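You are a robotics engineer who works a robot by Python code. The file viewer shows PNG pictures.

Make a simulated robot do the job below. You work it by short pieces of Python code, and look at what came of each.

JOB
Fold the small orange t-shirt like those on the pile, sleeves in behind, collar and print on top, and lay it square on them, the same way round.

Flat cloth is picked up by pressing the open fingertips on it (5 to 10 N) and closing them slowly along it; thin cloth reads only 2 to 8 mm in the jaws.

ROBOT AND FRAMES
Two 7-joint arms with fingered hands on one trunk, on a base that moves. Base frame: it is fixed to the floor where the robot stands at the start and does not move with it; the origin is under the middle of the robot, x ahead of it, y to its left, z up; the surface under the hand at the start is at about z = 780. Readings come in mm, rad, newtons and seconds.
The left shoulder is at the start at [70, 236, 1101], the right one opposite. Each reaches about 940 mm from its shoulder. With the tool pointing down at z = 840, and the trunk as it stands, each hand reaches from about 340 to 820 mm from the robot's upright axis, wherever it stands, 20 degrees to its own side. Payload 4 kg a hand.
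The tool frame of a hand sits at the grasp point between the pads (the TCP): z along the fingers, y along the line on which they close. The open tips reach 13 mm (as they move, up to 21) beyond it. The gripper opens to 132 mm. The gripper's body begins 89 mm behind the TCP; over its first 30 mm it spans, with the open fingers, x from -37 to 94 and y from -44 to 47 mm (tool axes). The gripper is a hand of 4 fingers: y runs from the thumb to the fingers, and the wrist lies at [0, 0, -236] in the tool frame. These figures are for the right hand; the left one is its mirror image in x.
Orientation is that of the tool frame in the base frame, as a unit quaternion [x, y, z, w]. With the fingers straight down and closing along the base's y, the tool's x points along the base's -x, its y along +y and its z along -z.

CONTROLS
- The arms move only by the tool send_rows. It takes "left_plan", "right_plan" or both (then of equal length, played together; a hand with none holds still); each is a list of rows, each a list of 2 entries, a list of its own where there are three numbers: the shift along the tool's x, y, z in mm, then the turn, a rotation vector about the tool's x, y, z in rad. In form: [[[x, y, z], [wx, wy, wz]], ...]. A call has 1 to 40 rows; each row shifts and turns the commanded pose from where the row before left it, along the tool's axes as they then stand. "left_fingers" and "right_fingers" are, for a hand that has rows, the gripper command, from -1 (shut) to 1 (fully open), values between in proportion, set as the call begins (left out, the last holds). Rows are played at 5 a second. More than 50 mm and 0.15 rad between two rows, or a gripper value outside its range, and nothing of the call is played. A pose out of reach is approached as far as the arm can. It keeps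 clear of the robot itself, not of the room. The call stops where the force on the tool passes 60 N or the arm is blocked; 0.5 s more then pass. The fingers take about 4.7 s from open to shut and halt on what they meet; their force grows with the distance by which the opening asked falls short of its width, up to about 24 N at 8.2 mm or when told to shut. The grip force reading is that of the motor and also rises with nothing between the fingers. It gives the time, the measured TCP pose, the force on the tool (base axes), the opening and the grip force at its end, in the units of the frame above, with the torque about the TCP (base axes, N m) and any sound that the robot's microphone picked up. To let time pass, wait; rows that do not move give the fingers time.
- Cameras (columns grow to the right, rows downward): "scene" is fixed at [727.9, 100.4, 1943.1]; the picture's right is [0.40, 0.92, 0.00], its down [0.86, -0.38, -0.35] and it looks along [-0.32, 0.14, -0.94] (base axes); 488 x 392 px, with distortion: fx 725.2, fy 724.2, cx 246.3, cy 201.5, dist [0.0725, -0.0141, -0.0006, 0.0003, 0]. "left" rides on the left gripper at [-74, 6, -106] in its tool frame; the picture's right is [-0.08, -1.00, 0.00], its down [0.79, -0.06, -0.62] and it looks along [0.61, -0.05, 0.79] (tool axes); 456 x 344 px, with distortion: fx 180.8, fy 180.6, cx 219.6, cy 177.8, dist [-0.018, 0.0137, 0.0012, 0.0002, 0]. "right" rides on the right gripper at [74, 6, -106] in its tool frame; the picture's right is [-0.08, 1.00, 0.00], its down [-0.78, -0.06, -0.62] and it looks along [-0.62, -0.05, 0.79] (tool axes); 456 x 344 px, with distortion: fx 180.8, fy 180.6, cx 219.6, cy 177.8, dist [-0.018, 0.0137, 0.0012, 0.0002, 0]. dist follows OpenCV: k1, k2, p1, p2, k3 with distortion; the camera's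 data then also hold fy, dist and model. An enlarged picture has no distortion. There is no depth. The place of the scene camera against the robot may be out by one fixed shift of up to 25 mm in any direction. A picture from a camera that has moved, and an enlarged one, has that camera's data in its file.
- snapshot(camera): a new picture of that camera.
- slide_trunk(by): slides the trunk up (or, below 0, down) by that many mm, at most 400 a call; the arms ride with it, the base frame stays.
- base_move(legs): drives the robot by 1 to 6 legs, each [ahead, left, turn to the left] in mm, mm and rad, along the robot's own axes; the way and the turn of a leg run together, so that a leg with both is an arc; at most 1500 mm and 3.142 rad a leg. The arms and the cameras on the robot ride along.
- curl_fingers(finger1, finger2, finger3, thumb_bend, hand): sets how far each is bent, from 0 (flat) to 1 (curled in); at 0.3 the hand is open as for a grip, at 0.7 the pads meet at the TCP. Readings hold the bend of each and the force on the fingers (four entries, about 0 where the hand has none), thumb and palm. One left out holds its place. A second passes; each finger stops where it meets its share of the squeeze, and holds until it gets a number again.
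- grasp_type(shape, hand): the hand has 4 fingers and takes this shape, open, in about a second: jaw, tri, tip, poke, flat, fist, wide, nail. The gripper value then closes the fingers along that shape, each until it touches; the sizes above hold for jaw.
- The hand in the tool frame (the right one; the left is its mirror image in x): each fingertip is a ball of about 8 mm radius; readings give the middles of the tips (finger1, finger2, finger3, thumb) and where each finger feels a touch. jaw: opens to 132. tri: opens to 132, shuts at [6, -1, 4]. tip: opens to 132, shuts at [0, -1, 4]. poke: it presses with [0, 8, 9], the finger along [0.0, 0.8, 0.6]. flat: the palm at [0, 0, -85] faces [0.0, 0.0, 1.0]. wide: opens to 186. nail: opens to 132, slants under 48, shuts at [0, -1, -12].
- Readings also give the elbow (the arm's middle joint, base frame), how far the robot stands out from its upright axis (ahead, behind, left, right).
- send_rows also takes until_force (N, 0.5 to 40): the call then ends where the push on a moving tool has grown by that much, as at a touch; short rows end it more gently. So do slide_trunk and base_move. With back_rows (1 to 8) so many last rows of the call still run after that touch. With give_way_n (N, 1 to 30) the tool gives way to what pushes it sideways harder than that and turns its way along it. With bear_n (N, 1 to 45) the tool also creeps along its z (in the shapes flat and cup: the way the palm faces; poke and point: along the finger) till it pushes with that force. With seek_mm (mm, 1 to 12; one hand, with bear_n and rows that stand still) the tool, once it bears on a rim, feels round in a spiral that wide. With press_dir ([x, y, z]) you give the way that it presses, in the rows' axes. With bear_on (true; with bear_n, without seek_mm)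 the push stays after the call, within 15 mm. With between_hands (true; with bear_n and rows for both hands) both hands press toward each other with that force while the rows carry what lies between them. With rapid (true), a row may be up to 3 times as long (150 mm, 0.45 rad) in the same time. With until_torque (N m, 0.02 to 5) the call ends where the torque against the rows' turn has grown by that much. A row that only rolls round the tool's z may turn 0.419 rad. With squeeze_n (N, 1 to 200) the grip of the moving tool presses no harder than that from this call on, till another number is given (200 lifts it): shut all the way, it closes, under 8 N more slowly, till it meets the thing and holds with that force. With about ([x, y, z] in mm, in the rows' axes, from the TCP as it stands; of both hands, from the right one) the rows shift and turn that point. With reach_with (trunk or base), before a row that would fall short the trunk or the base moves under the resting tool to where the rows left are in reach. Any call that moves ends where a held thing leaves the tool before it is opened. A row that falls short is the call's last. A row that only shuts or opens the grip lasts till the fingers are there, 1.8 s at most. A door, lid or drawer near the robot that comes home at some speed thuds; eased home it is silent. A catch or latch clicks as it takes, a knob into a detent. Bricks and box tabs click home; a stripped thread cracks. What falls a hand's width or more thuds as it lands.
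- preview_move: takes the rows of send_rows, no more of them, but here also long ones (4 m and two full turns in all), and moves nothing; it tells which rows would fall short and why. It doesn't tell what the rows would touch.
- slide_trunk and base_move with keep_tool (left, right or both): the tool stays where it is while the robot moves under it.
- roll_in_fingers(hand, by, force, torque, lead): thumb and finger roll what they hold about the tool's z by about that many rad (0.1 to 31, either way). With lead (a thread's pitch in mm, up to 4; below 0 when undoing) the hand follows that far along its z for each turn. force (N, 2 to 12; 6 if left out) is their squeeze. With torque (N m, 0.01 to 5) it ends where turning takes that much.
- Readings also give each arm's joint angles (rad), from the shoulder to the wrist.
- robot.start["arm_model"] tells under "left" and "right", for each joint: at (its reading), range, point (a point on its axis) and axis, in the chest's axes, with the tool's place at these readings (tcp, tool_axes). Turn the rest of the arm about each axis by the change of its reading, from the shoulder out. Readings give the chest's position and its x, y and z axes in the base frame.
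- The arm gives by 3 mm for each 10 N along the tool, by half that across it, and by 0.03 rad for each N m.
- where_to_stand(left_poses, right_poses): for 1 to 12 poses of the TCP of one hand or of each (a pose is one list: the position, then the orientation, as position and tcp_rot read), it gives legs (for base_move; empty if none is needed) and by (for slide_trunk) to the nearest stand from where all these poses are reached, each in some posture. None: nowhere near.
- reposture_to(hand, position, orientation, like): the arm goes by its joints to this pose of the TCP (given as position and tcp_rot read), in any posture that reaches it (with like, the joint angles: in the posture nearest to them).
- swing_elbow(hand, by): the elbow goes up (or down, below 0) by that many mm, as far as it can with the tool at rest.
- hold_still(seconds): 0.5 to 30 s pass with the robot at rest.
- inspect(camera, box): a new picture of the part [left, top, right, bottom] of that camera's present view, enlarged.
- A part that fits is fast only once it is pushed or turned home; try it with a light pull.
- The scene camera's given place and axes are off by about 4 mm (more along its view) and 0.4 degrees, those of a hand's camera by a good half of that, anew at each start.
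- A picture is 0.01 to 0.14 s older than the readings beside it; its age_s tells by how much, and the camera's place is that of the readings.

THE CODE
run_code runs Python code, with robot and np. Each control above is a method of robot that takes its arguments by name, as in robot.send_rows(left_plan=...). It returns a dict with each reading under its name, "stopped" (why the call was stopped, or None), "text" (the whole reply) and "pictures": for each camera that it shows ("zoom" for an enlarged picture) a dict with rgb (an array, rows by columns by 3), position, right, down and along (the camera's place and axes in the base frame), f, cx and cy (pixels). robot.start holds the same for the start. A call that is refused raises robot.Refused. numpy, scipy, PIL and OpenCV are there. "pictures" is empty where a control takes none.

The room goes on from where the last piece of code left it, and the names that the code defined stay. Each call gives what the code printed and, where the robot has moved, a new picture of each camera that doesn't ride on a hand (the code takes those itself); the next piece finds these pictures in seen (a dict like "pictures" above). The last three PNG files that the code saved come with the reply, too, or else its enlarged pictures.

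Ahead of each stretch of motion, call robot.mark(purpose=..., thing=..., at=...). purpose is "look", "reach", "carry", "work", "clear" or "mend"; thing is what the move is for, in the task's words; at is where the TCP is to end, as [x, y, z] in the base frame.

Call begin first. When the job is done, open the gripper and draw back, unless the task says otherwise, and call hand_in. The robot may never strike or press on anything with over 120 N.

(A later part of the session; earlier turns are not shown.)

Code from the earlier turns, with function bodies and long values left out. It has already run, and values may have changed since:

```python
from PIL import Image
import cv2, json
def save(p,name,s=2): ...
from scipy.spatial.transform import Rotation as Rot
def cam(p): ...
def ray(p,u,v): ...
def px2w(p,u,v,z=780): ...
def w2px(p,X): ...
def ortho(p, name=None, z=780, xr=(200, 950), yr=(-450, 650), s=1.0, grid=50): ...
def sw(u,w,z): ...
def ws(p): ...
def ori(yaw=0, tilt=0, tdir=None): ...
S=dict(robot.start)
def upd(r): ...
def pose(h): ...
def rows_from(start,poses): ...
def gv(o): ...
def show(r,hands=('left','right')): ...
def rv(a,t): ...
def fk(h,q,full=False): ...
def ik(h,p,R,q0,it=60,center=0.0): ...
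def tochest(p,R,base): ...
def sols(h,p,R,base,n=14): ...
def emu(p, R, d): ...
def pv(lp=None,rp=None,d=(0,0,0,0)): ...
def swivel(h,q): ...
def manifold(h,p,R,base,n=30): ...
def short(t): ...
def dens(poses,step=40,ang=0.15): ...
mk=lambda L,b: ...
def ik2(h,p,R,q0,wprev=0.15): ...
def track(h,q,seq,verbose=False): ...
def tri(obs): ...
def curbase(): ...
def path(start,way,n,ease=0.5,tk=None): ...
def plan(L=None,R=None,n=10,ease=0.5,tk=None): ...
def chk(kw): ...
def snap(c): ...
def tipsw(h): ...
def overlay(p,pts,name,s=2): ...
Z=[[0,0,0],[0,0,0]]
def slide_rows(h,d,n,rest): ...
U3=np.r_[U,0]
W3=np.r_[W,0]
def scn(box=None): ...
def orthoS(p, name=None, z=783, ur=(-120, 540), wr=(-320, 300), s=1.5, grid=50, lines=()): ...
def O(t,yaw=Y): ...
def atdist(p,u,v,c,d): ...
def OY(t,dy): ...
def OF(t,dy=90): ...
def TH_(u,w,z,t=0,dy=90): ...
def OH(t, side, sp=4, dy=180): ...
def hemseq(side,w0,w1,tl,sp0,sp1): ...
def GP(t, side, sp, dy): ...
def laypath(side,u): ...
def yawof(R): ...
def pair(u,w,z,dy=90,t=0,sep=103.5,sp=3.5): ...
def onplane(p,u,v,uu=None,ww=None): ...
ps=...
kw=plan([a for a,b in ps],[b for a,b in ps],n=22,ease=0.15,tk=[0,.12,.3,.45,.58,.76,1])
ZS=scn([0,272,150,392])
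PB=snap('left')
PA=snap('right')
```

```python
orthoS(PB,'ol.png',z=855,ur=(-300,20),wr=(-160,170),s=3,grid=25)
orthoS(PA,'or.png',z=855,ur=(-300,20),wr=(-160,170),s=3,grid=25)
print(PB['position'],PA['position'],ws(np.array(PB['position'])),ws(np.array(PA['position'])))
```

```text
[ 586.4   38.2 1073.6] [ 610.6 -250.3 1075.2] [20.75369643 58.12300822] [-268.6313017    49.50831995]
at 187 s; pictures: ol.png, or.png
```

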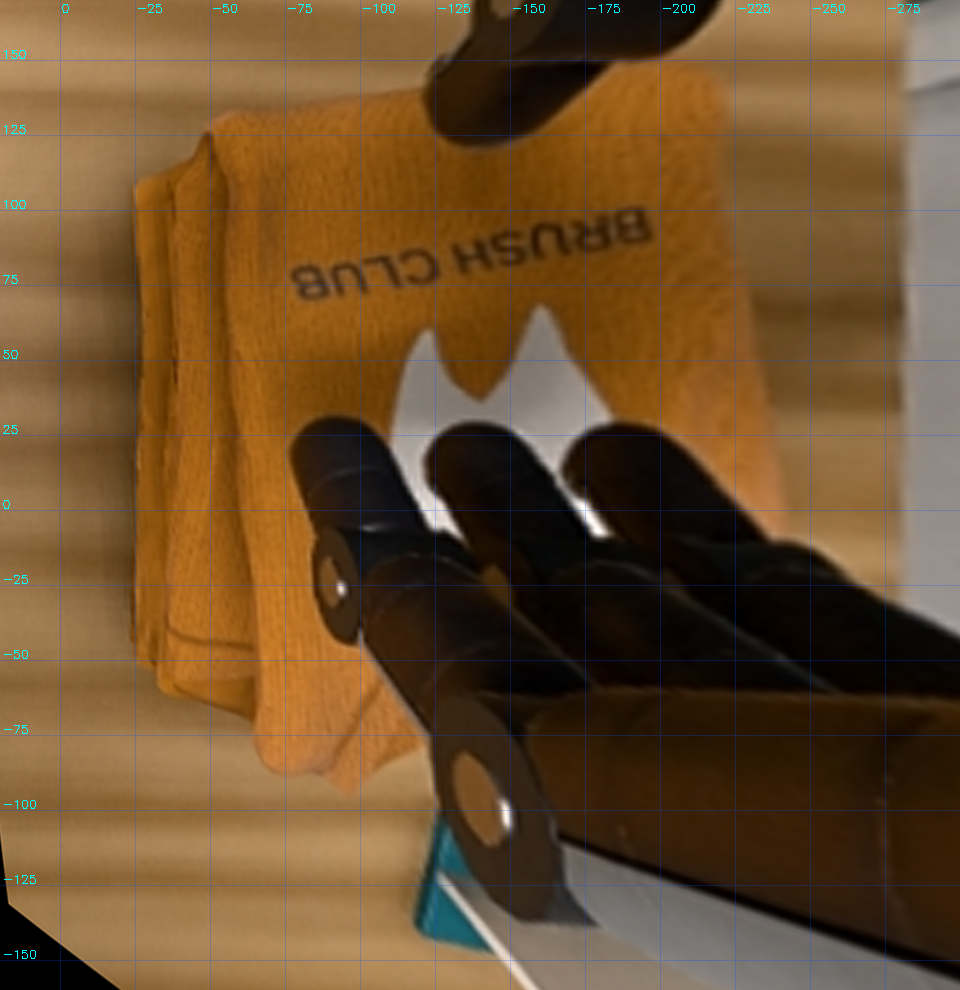

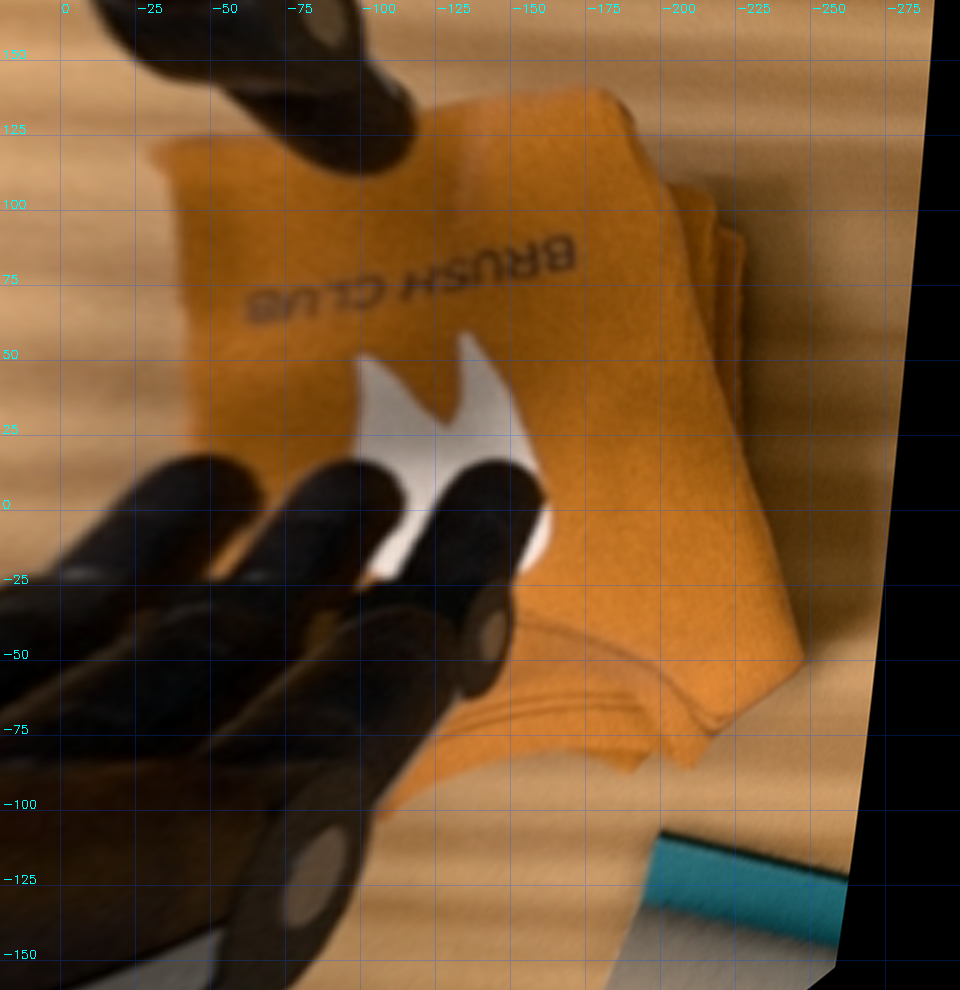

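```python
ZR=robot.inspect(camera='right',box=[270,20,384,170])['pictures']['zoom']
ZL=robot.inspect(camera='left',box=[30,55,180,200])['pictures']['zoom']
print(ZR['rgb'].shape,ZL['rgb'].shape)
def enh(a,name,g=1.0):
    a=np.asarray(a).astype(np.float32)
    b=cv2.GaussianBlur(a,(0,0),12)
    c=np.clip((a-b)*2.0+b*g,0,255).astype(np.uint8)
    Image.fromarray(c).resize((int(c.shape[1]*2),int(c.shape[0]*2)),Image.BICUBIC).save(name)
enh(ZR['rgb'],'zr.png'); enh(ZL['rgb'],'zl.png')
```

```text
(347, 456, 3) (347, 456, 3)
at 187 s; pictures: zr.png, zl.png
```

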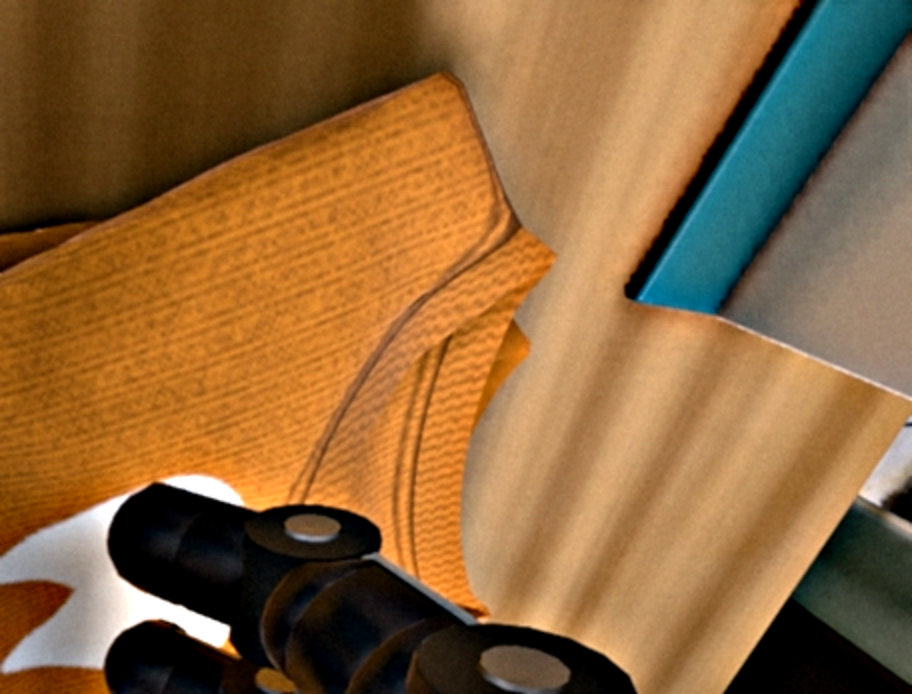

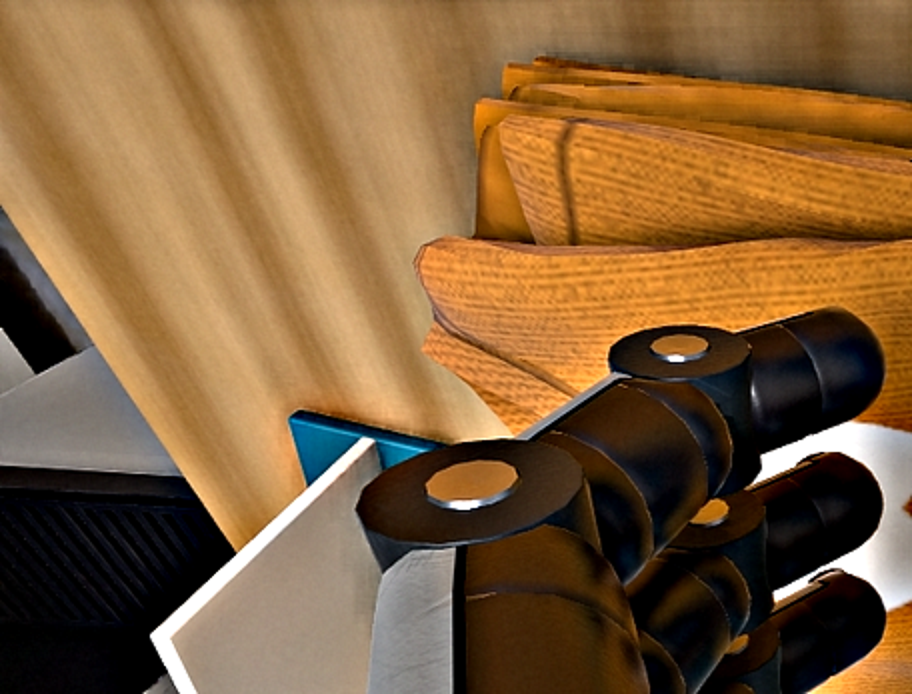

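```python
print(ws(np.append(px2w(PB,44,187.5,z=903)[:2],903)))
print(tipsw('left'))
print({k:v for k,v in S.items() if 'tip' in k or 'elbow' in k})
```

```text
[-163.79976545 -166.38511873]
[[567.82903231 -21.07290044 966.05521512]
 [569.93896964 -44.64890747 967.29620538]
 [572.4133583  -66.87109604 968.65699043]
 [631.06356727 -37.8210678  968.4598934 ]]
{'left_fingertips': [[-23.1, 29.7, 4.8], [0.6, 30.0, 5.0], [23.0, 29.8, 5.0], [0.1, -31.5, 3.7]], 'left_elbow': [570.9, 237.0, 1407.1], 'right_fingertips': [[23.3, 29.4, 5.1], [0.3, 30.3, 5.4], [-22.9, 30.2, 4.5], [0.2, -32.1, 3.6]], 'right_elbow': [410.9, -362.9, 1400.0]}
at 187 s; pictures: none, as the robot has not moved
```

```python
Rg=OF(22)
tipT=sw(-103,-82,884)
pg=tipT-Rg.apply([0,58,7])
print(pg,ws(pg))
kw=plan(L=[(pg,Rg)],n=11)
if chk(kw):
    robot.mark(purpose='reach',thing='collar of the orange t-shirt',at=[float(x) for x in pg])
    r=robot.send_rows(left_fingers=gv(100),**kw); upd(r); show(r)
    print([ (ws(t).round(1),round(t[2],1)) for t in tipsw('left')])
    PB=snap('left'); PA=snap('right')
    save(PB,'l.png'); save(PA,'r.png')
    orthoS(PB,'ol.png',z=850,ur=(-300,20),wr=(-160,170),s=3,grid=25)
```

```text
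[512.01262829 -94.82972021 912.2174694 ] [-103.          -30.84558259]
left_plan max step 13.5 0.044
every row is in reach
t 189.1 stopped None
left pos [511.5, -94.9, 912.5] uw [-103.   -31.4] F [0.4, -1.1, 0.1] w 98.6 g 0.1 ff [0.0, 0.1, 0.0, 0.1, 0.1, 0.1]
   tips [[-23.1, 57.2, 5.4], [-0.9, 56.9, 6.2], [23.1, 58.7, 6.3], [0.2, -58.5, 3.9]] q [1.628, -0.325, -2.126, 1.644, -1.257, -0.269, 0.754] elb [514.0, 93.0, 1361.1]
right pos [609.6, -171.0, 974.4] uw [-189.7   57.5] F [-0.2, -0.7, -0.1] w 45.4 g 0.2 ff [0.1, 0.0, 0.0, 0.1, 0.1, 0.0]
   tips [[23.3, 29.4, 5.1], [0.3, 30.3, 5.4], [-22.9, 30.2, 4.5], [0.2, -32.1, 3.6]] q [1.744, 0.466, -2.059, 1.649, -1.105, 0.159, -0.712] elb [412.2, -362.1, 1399.9]
[(array([-79.8, -82.5]), np.float64(886.4)), (array([-102. ,  -81.9]), np.float64(885.6)), (array([-126. ,  -83.5]), np.float64(884.7)), (array([-103.2,   24.4]), np.float64(930.6))]
at 189 s; pictures: scene, l.png, r.png, ol.png
```

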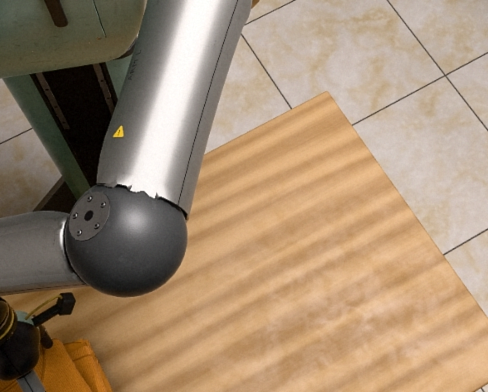

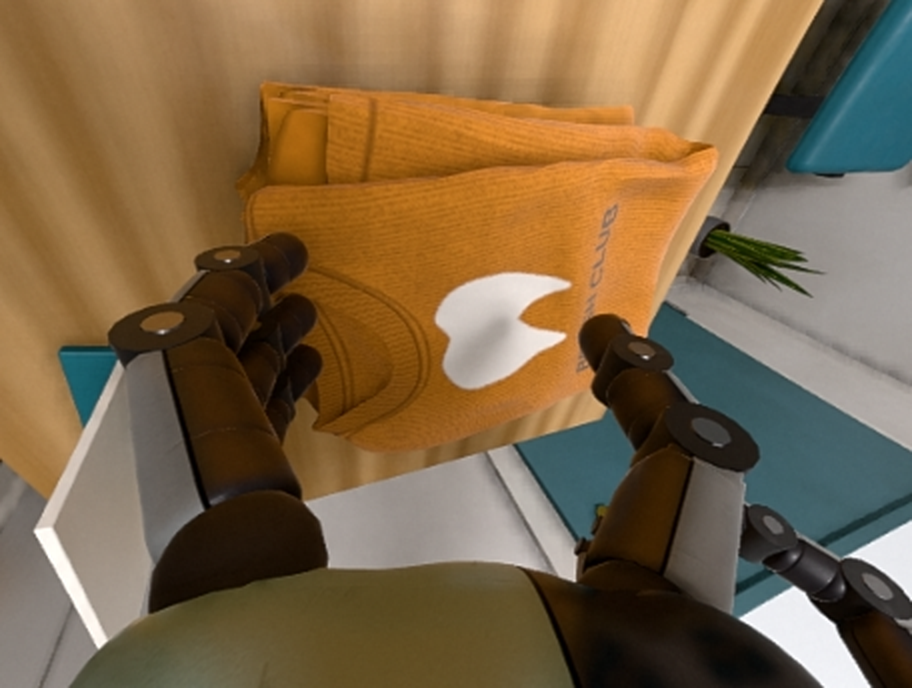

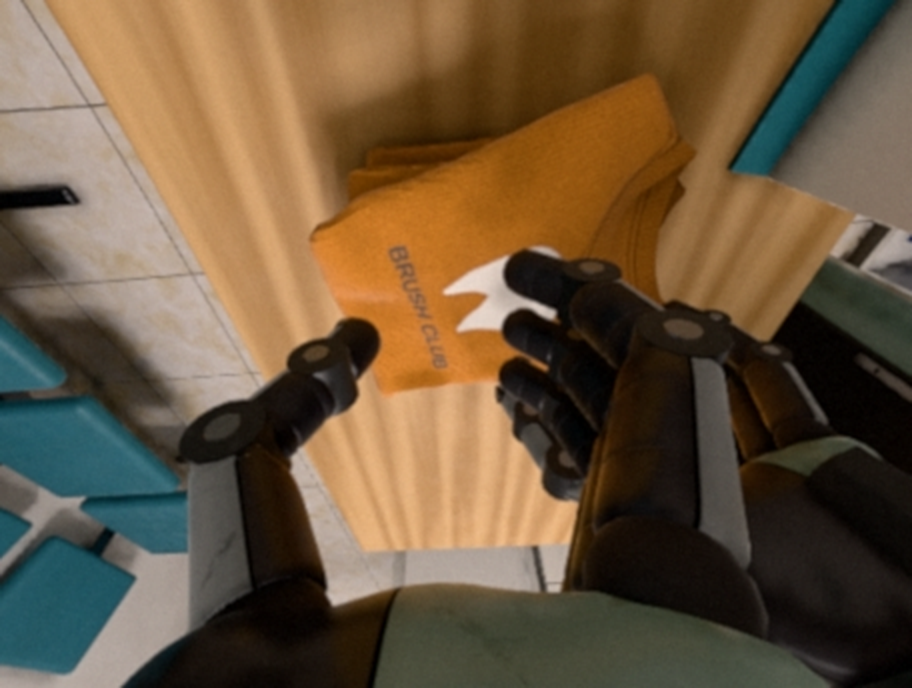

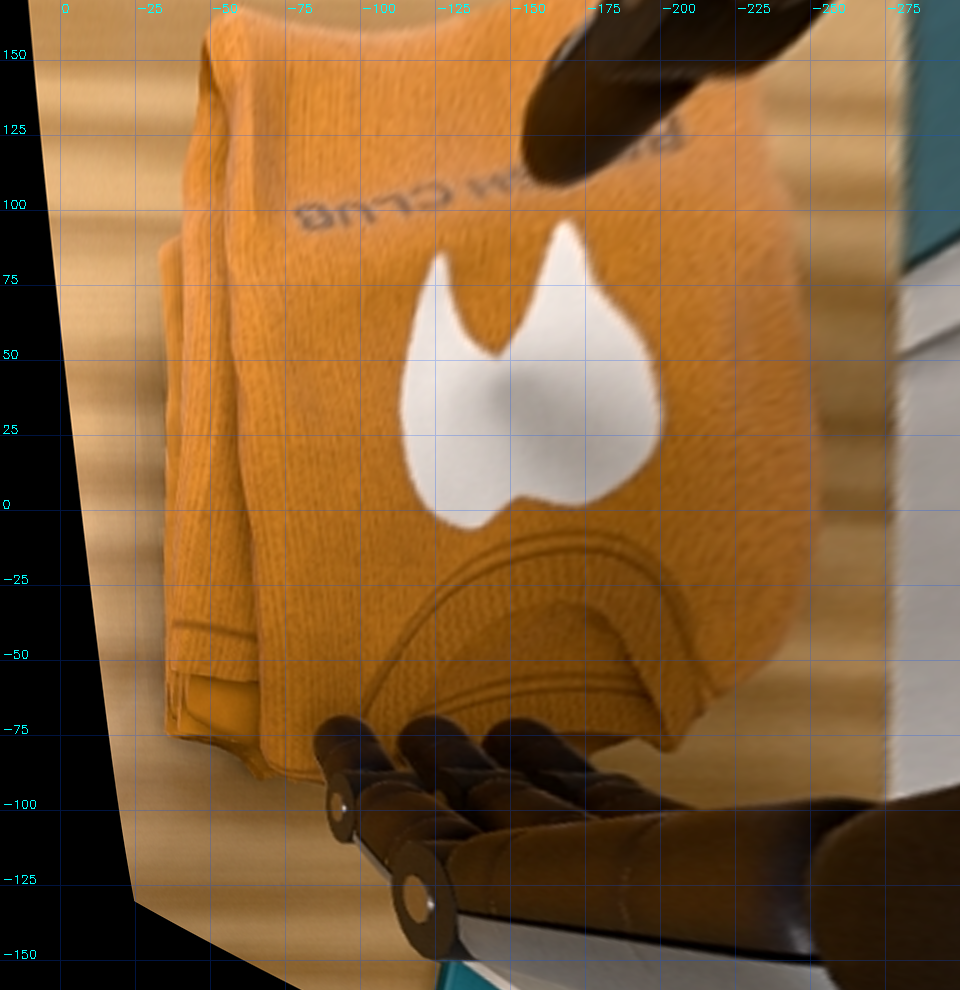

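```python
p,R=pose('left')
robot.mark(purpose='reach',thing='collar of the orange t-shirt',at=[float(x) for x in (p+4*W3+np.array([0,0,-38]))])
kw=plan(L=[(p+4*W3+np.array([0,0,-18]),R),(p+4*W3+np.array([0,0,-48]),R)],n=12,ease=0.0)
r=robot.send_rows(until_force=2.5,**kw); upd(r); show(r,('left',))
print([ (ws(t).round(1),round(t[2],1)) for t in tipsw('left')])
PB=snap('left'); PA=snap('right')
save(PB,'l.png'); save(PA,'r.png')
orthoS(PB,'ol.png',z=850,ur=(-300,20),wr=(-160,170),s=3,grid=25)
```

```text
t 191.5 stopped stopped in row 9 (left hand): the force on the tool changed by as much as was asked; the commanded pose now lies on the row's line, as far along as the tool got
left pos [515.6, -94.2, 883.5] uw [-102.8  -27.2] F [0.5, -0.7, 0.9] w 99.5 g 0.2 ff [0.0, 0.0, 0.1, 0.1, 0.0, 0.0]
   tips [[-22.0, 58.1, 4.5], [0.3, 58.4, 5.2], [23.1, 58.7, 6.3], [0.2, -58.5, 3.9]] q [1.534, -0.311, -2.14, 1.571, -1.253, -0.333, 0.689] elb [516.1, 97.8, 1331.1]
[(array([-80.6, -79.6]), np.float64(858.1)), (array([-102.9,  -79.6]), np.float64(857.2)), (array([-125.7,  -79.5]), np.float64(856.0)), (array([-103.2,   28.6]), np.float64(901.4))]
at 192 s; pictures: scene, l.png, r.png, ol.png
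```

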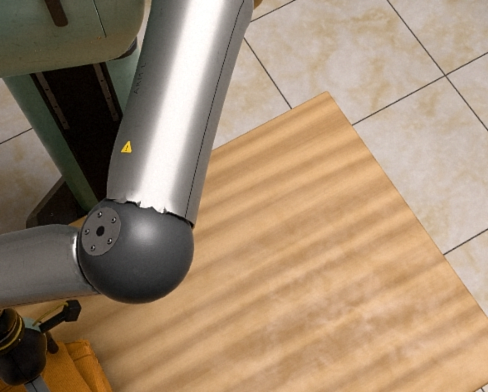

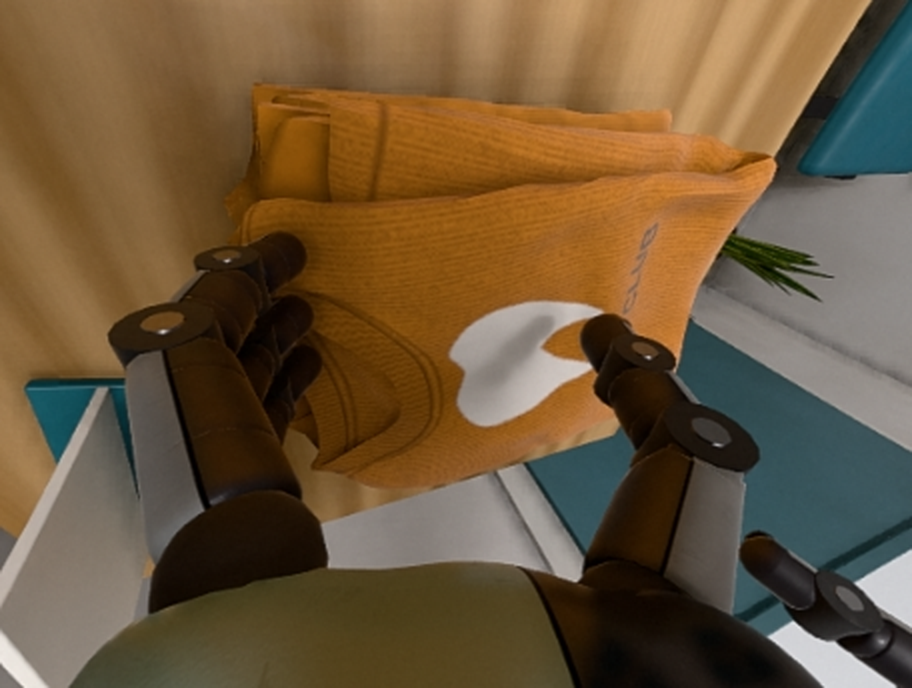

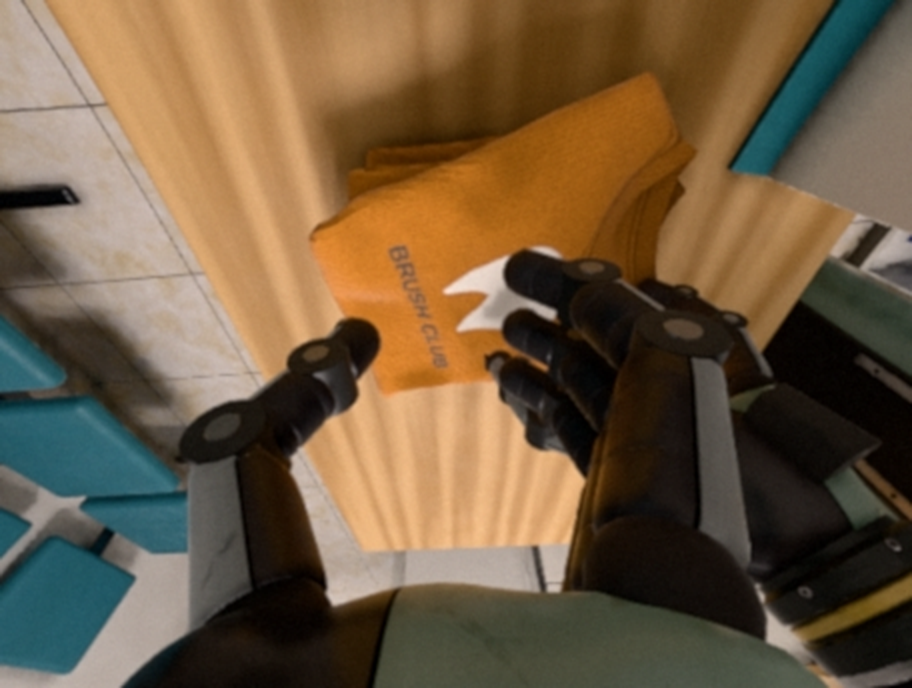

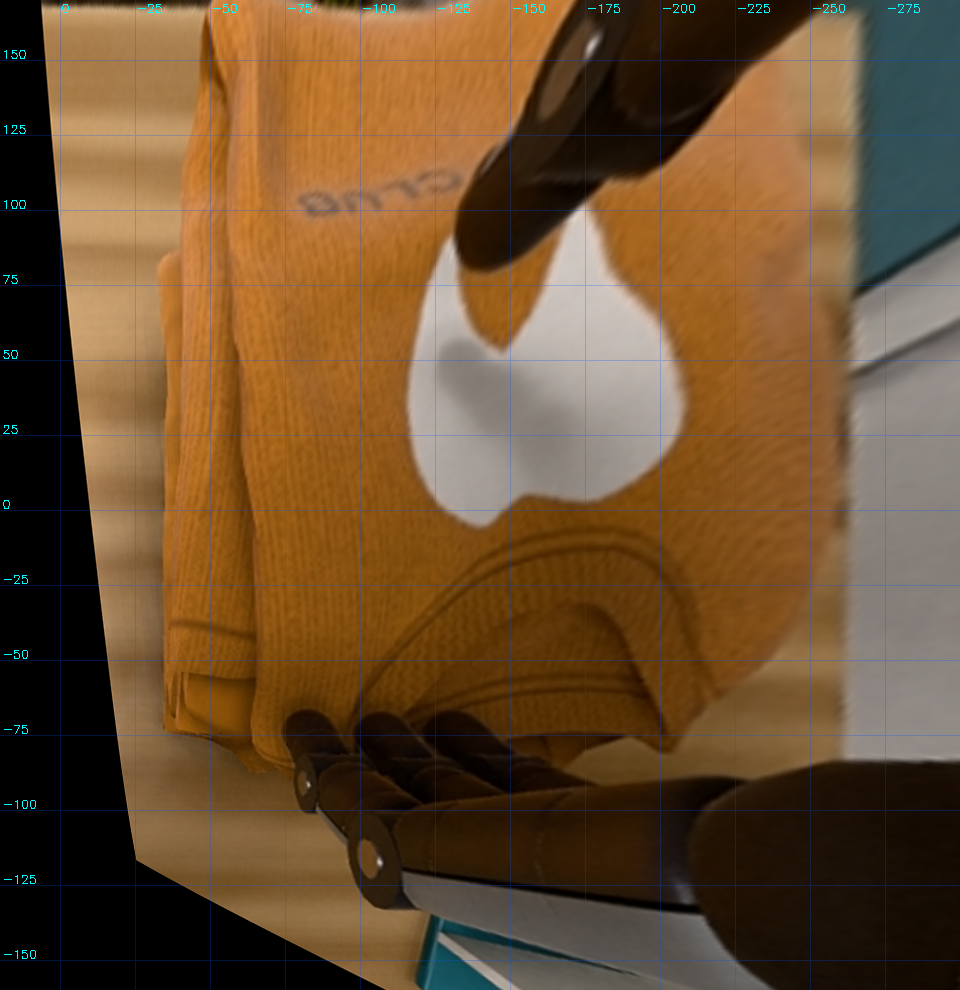

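```python
p,R=pose('left')
tip=tipsw('left')[1]
Rz=Rot.from_euler('z',-4.5,degrees=True)
p2=tip+22*U3-2*W3+Rz.apply(p-tip); R2=Rz*R
kw=plan(L=[(p2,R2)],n=9,ease=0.4)
kw['left_plan']=[Z]*3+kw['left_plan']+[Z]
pd=[float(x) for x in R.inv().apply([0,0,-1])]
robot.mark(purpose='work',thing='collar end of the orange t-shirt',at=[float(x) for x in p2])
r=robot.send_rows(bear_n=3.5,press_dir=pd,**kw); upd(r); show(r,('left',))
print([ (ws(t).round(1),round(t[2],1)) for t in tipsw('left')])
PB=snap('left'); PA=snap('right')
save(PB,'l.png')
orthoS(PB,'ol.png',z=850,ur=(-300,20),wr=(-160,170),s=3,grid=25)
orthoS(PA,'or.png',z=855,ur=(-300,20),wr=(-160,170),s=3,grid=25)
```

```text
t 194.9 stopped None
left pos [511.3, -77.0, 882.0] uw [-85.2 -29.5] F [0.0, -2.1, 2.8] w 100.2 g 0.0 ff [0.0, 0.0, 0.0, 0.0, 0.0, 0.1]
   tips [[-22.8, 58.8, 4.5], [-0.2, 58.2, 6.5], [23.1, 58.7, 6.3], [-0.2, -59.1, 3.8]] q [1.548, -0.262, -2.157, 1.67, -1.222, -0.384, 0.653] elb [525.9, 112.1, 1334.9]
[(array([-58.2, -80.7]), np.float64(856.4)), (array([-80.9, -81.2]), np.float64(854.7)), (array([-104. ,  -83.5]), np.float64(854.6)), (array([-89.5,  26.7]), np.float64(900.1))]
at 195 s; pictures: scene, l.png, ol.png, or.png
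```

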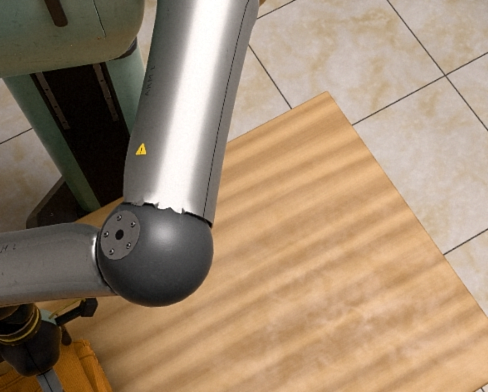

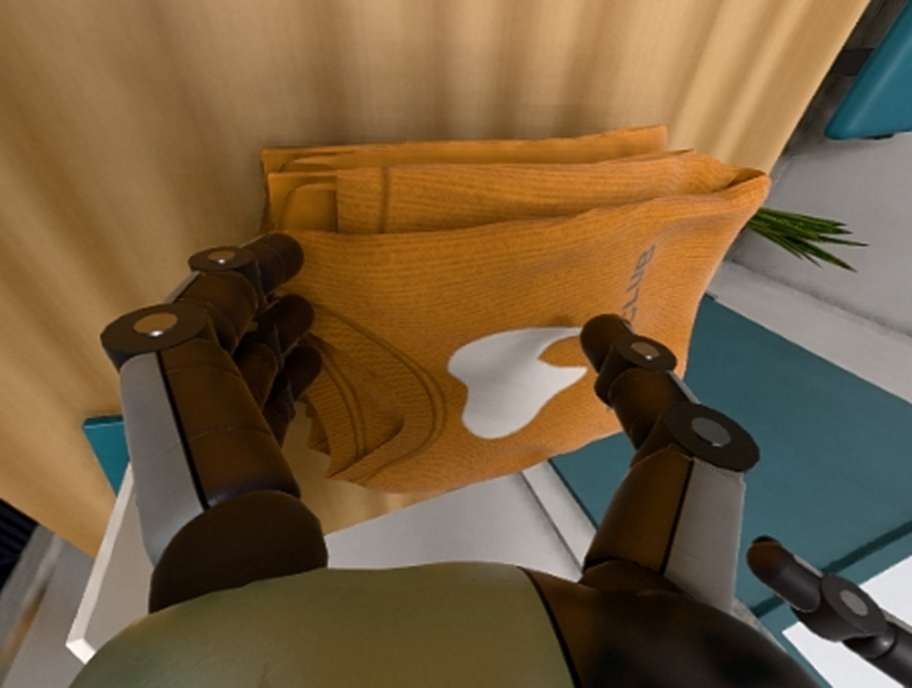

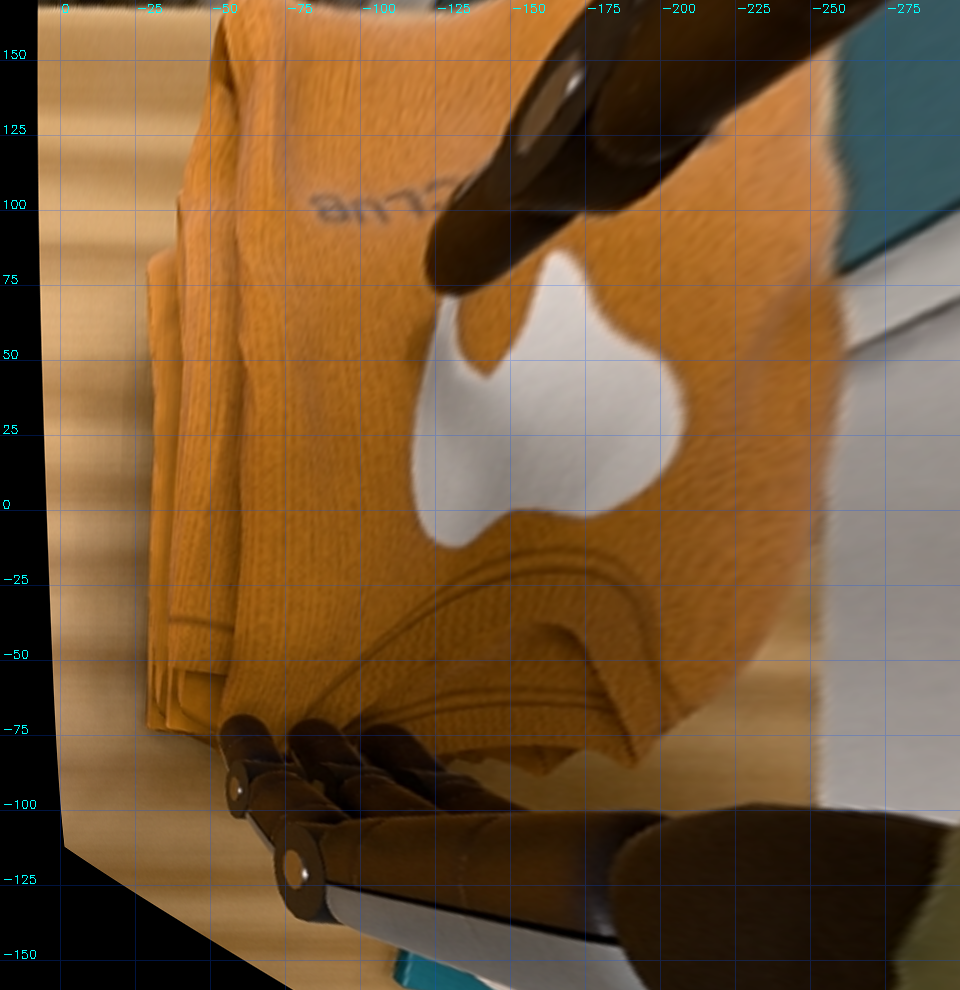

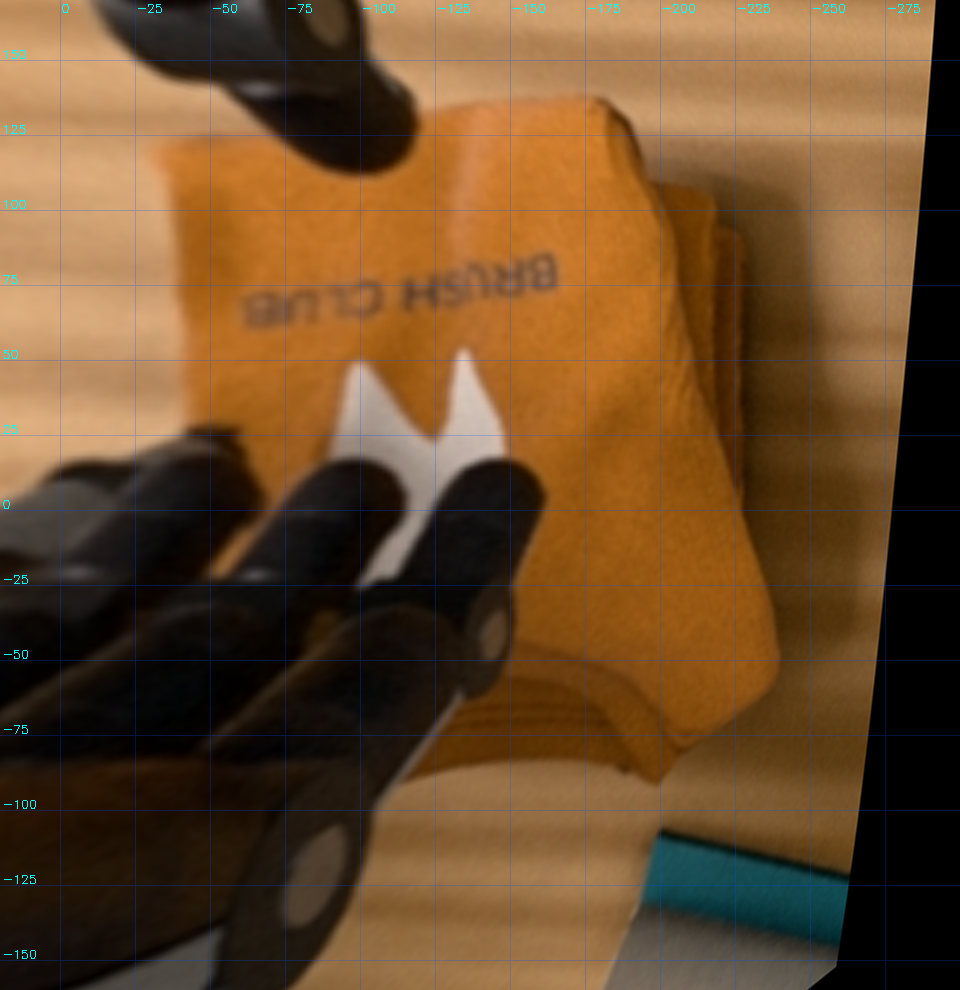

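```python
p,R=pose('left')
tip=tipsw('left')[1]
Rz=Rot.from_euler('z',-2,degrees=True)
p2=tip+14*U3+Rz.apply(p-tip); R2=Rz*R
kw=plan(L=[(p2,R2)],n=7,ease=0.4)
kw['left_plan']=[Z]*2+kw['left_plan']+[Z]
pd=[float(x) for x in R.inv().apply([0,0,-1])]
robot.mark(purpose='work',thing='collar end of the orange t-shirt',at=[float(x) for x in p2])
r=robot.send_rows(bear_n=5,press_dir=pd,**kw); upd(r); show(r,('left',))
print([ (ws(t).round(1),round(t[2],1)) for t in tipsw('left')])
PB=snap('left'); PA=snap('right')
save(PB,'l.png')
orthoS(PB,'ol.png',z=850,ur=(-300,20),wr=(-160,170),s=3,grid=25)
orthoS(PA,'or.png',z=855,ur=(-300,20),wr=(-160,170),s=3,grid=25)
```

```text
t 197.1 stopped None
left pos [509.2, -66.7, 881.5] uw [-74.7 -30.5] F [0.4, -3.8, 5.0] w 100.5 g 0.1 ff [0.0, 0.0, 0.1, 0.0, 0.0, 0.0]
   tips [[-22.9, 58.0, 5.2], [0.2, 57.2, 5.3], [22.9, 57.7, 5.1], [-0.2, -59.1, 3.8]] q [1.553, -0.234, -2.169, 1.724, -1.208, -0.417, 0.646] elb [531.0, 121.1, 1336.2]
[(array([-46.5, -79.7]), np.float64(855.2)), (array([-69.5, -81.4]), np.float64(855.5)), (array([-92.1, -84.4]), np.float64(855.6)), (array([-80.5,  25.6]), np.float64(899.7))]
at 197 s; pictures: scene, l.png, ol.png, or.png
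```

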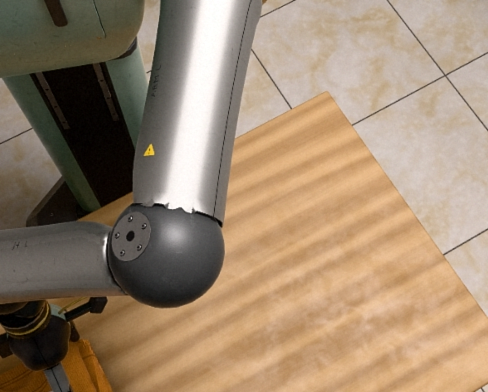

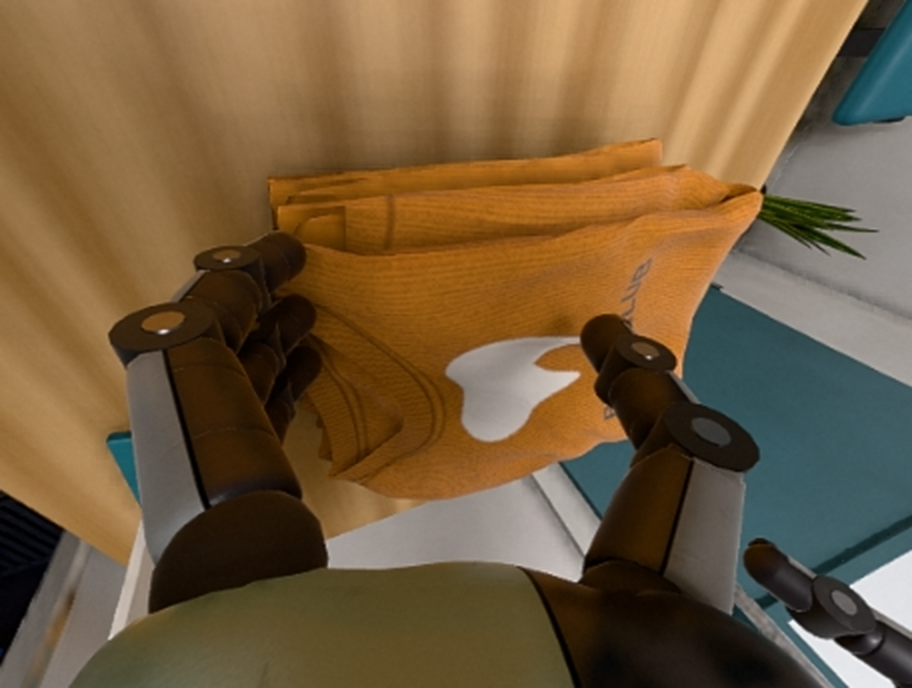

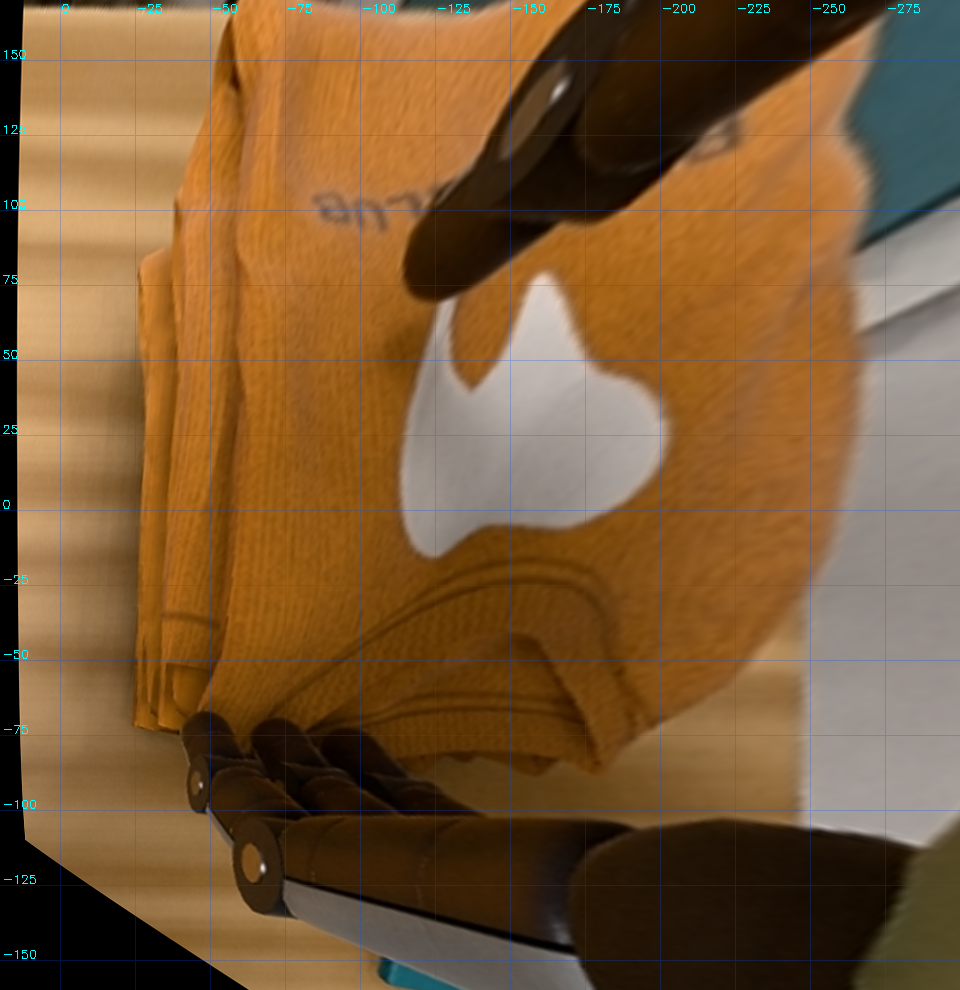

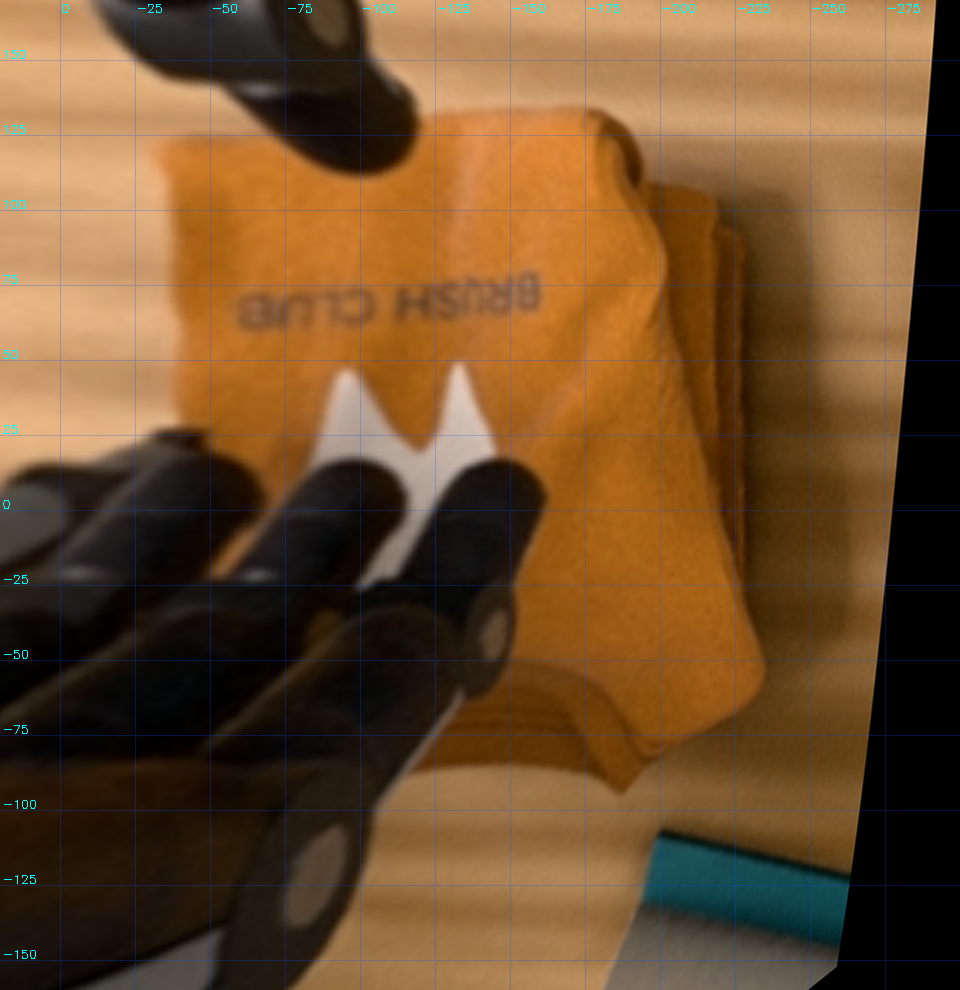

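```python
p,R=pose('left'); pr,Rr=pose('right')
pe=sw(-15,10,1020); pre=sw(-215,35,1045)
kw=plan(L=[(p+np.array([0,0,25]),R),(sw(-55,-18,965),OF(12)),(pe,OF(0))],R=[(pr+np.array([0,0,8]),Rr),(pr*0.5+pre*0.5,Rr),(pre,Rr)],n=13)
if chk(kw):
    robot.mark(purpose='clear',thing='folded orange t-shirt',at=[float(x) for x in pe])
    r=robot.send_rows(left_fingers=1,right_fingers=1,**kw); upd(r); show(r)
    PB=snap('left'); PA=snap('right')
    save(PB,'l.png')
    orthoS(PB,'ol.png',z=860,ur=(-300,20),wr=(-160,170),s=3,grid=25)
    orthoS(PA,'or.png',z=860,ur=(-300,20),wr=(-160,170),s=3,grid=25)
    print(ws(np.array(PB['position'])),PB['position'][2],ws(np.array(PA['position'])),PA['position'][2])
```

```text
left_plan max step 14.0 0.045
right_plan max step 8.0 0.0
every row is in reach
t 200.6 stopped None
left pos [542.9, -1.6, 1019.6] uw [-13.9  10.4] F [0.4, -0.4, 0.7] w 131.8 g 0.1 ff [0.1, 0.0, 0.0, 0.0, 0.0, 0.0]
   tips [[-22.9, 74.0, 6.1], [0.5, 74.2, 5.8], [23.1, 74.4, 6.0], [-0.3, -75.1, 4.6]] q [1.829, 0.201, -1.955, 1.909, -1.182, 0.122, 0.44] elb [569.0, 262.0, 1437.9]
right pos [589.7, -198.0, 1045.3] uw [-214.3   34.7] F [-0.1, -0.2, 0.1] w 131.8 g 0.0 ff [0.1, 0.1, 0.0, 0.1, 0.0, 0.1]
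   tips [[22.9, 74.4, 4.2], [0.2, 74.1, 5.6], [-22.5, 73.7, 5.7], [0.0, -75.8, 3.9]] q [1.88, 0.59, -2.016, 1.782, -1.206, 0.23, -0.712] elb [378.0, -392.9, 1440.2]
[59.63068308  4.88176566] 1125.4 [-293.90302386   27.506046  ] 1145.9
at 201 s; pictures: scene, l.png, ol.png, or.png
```

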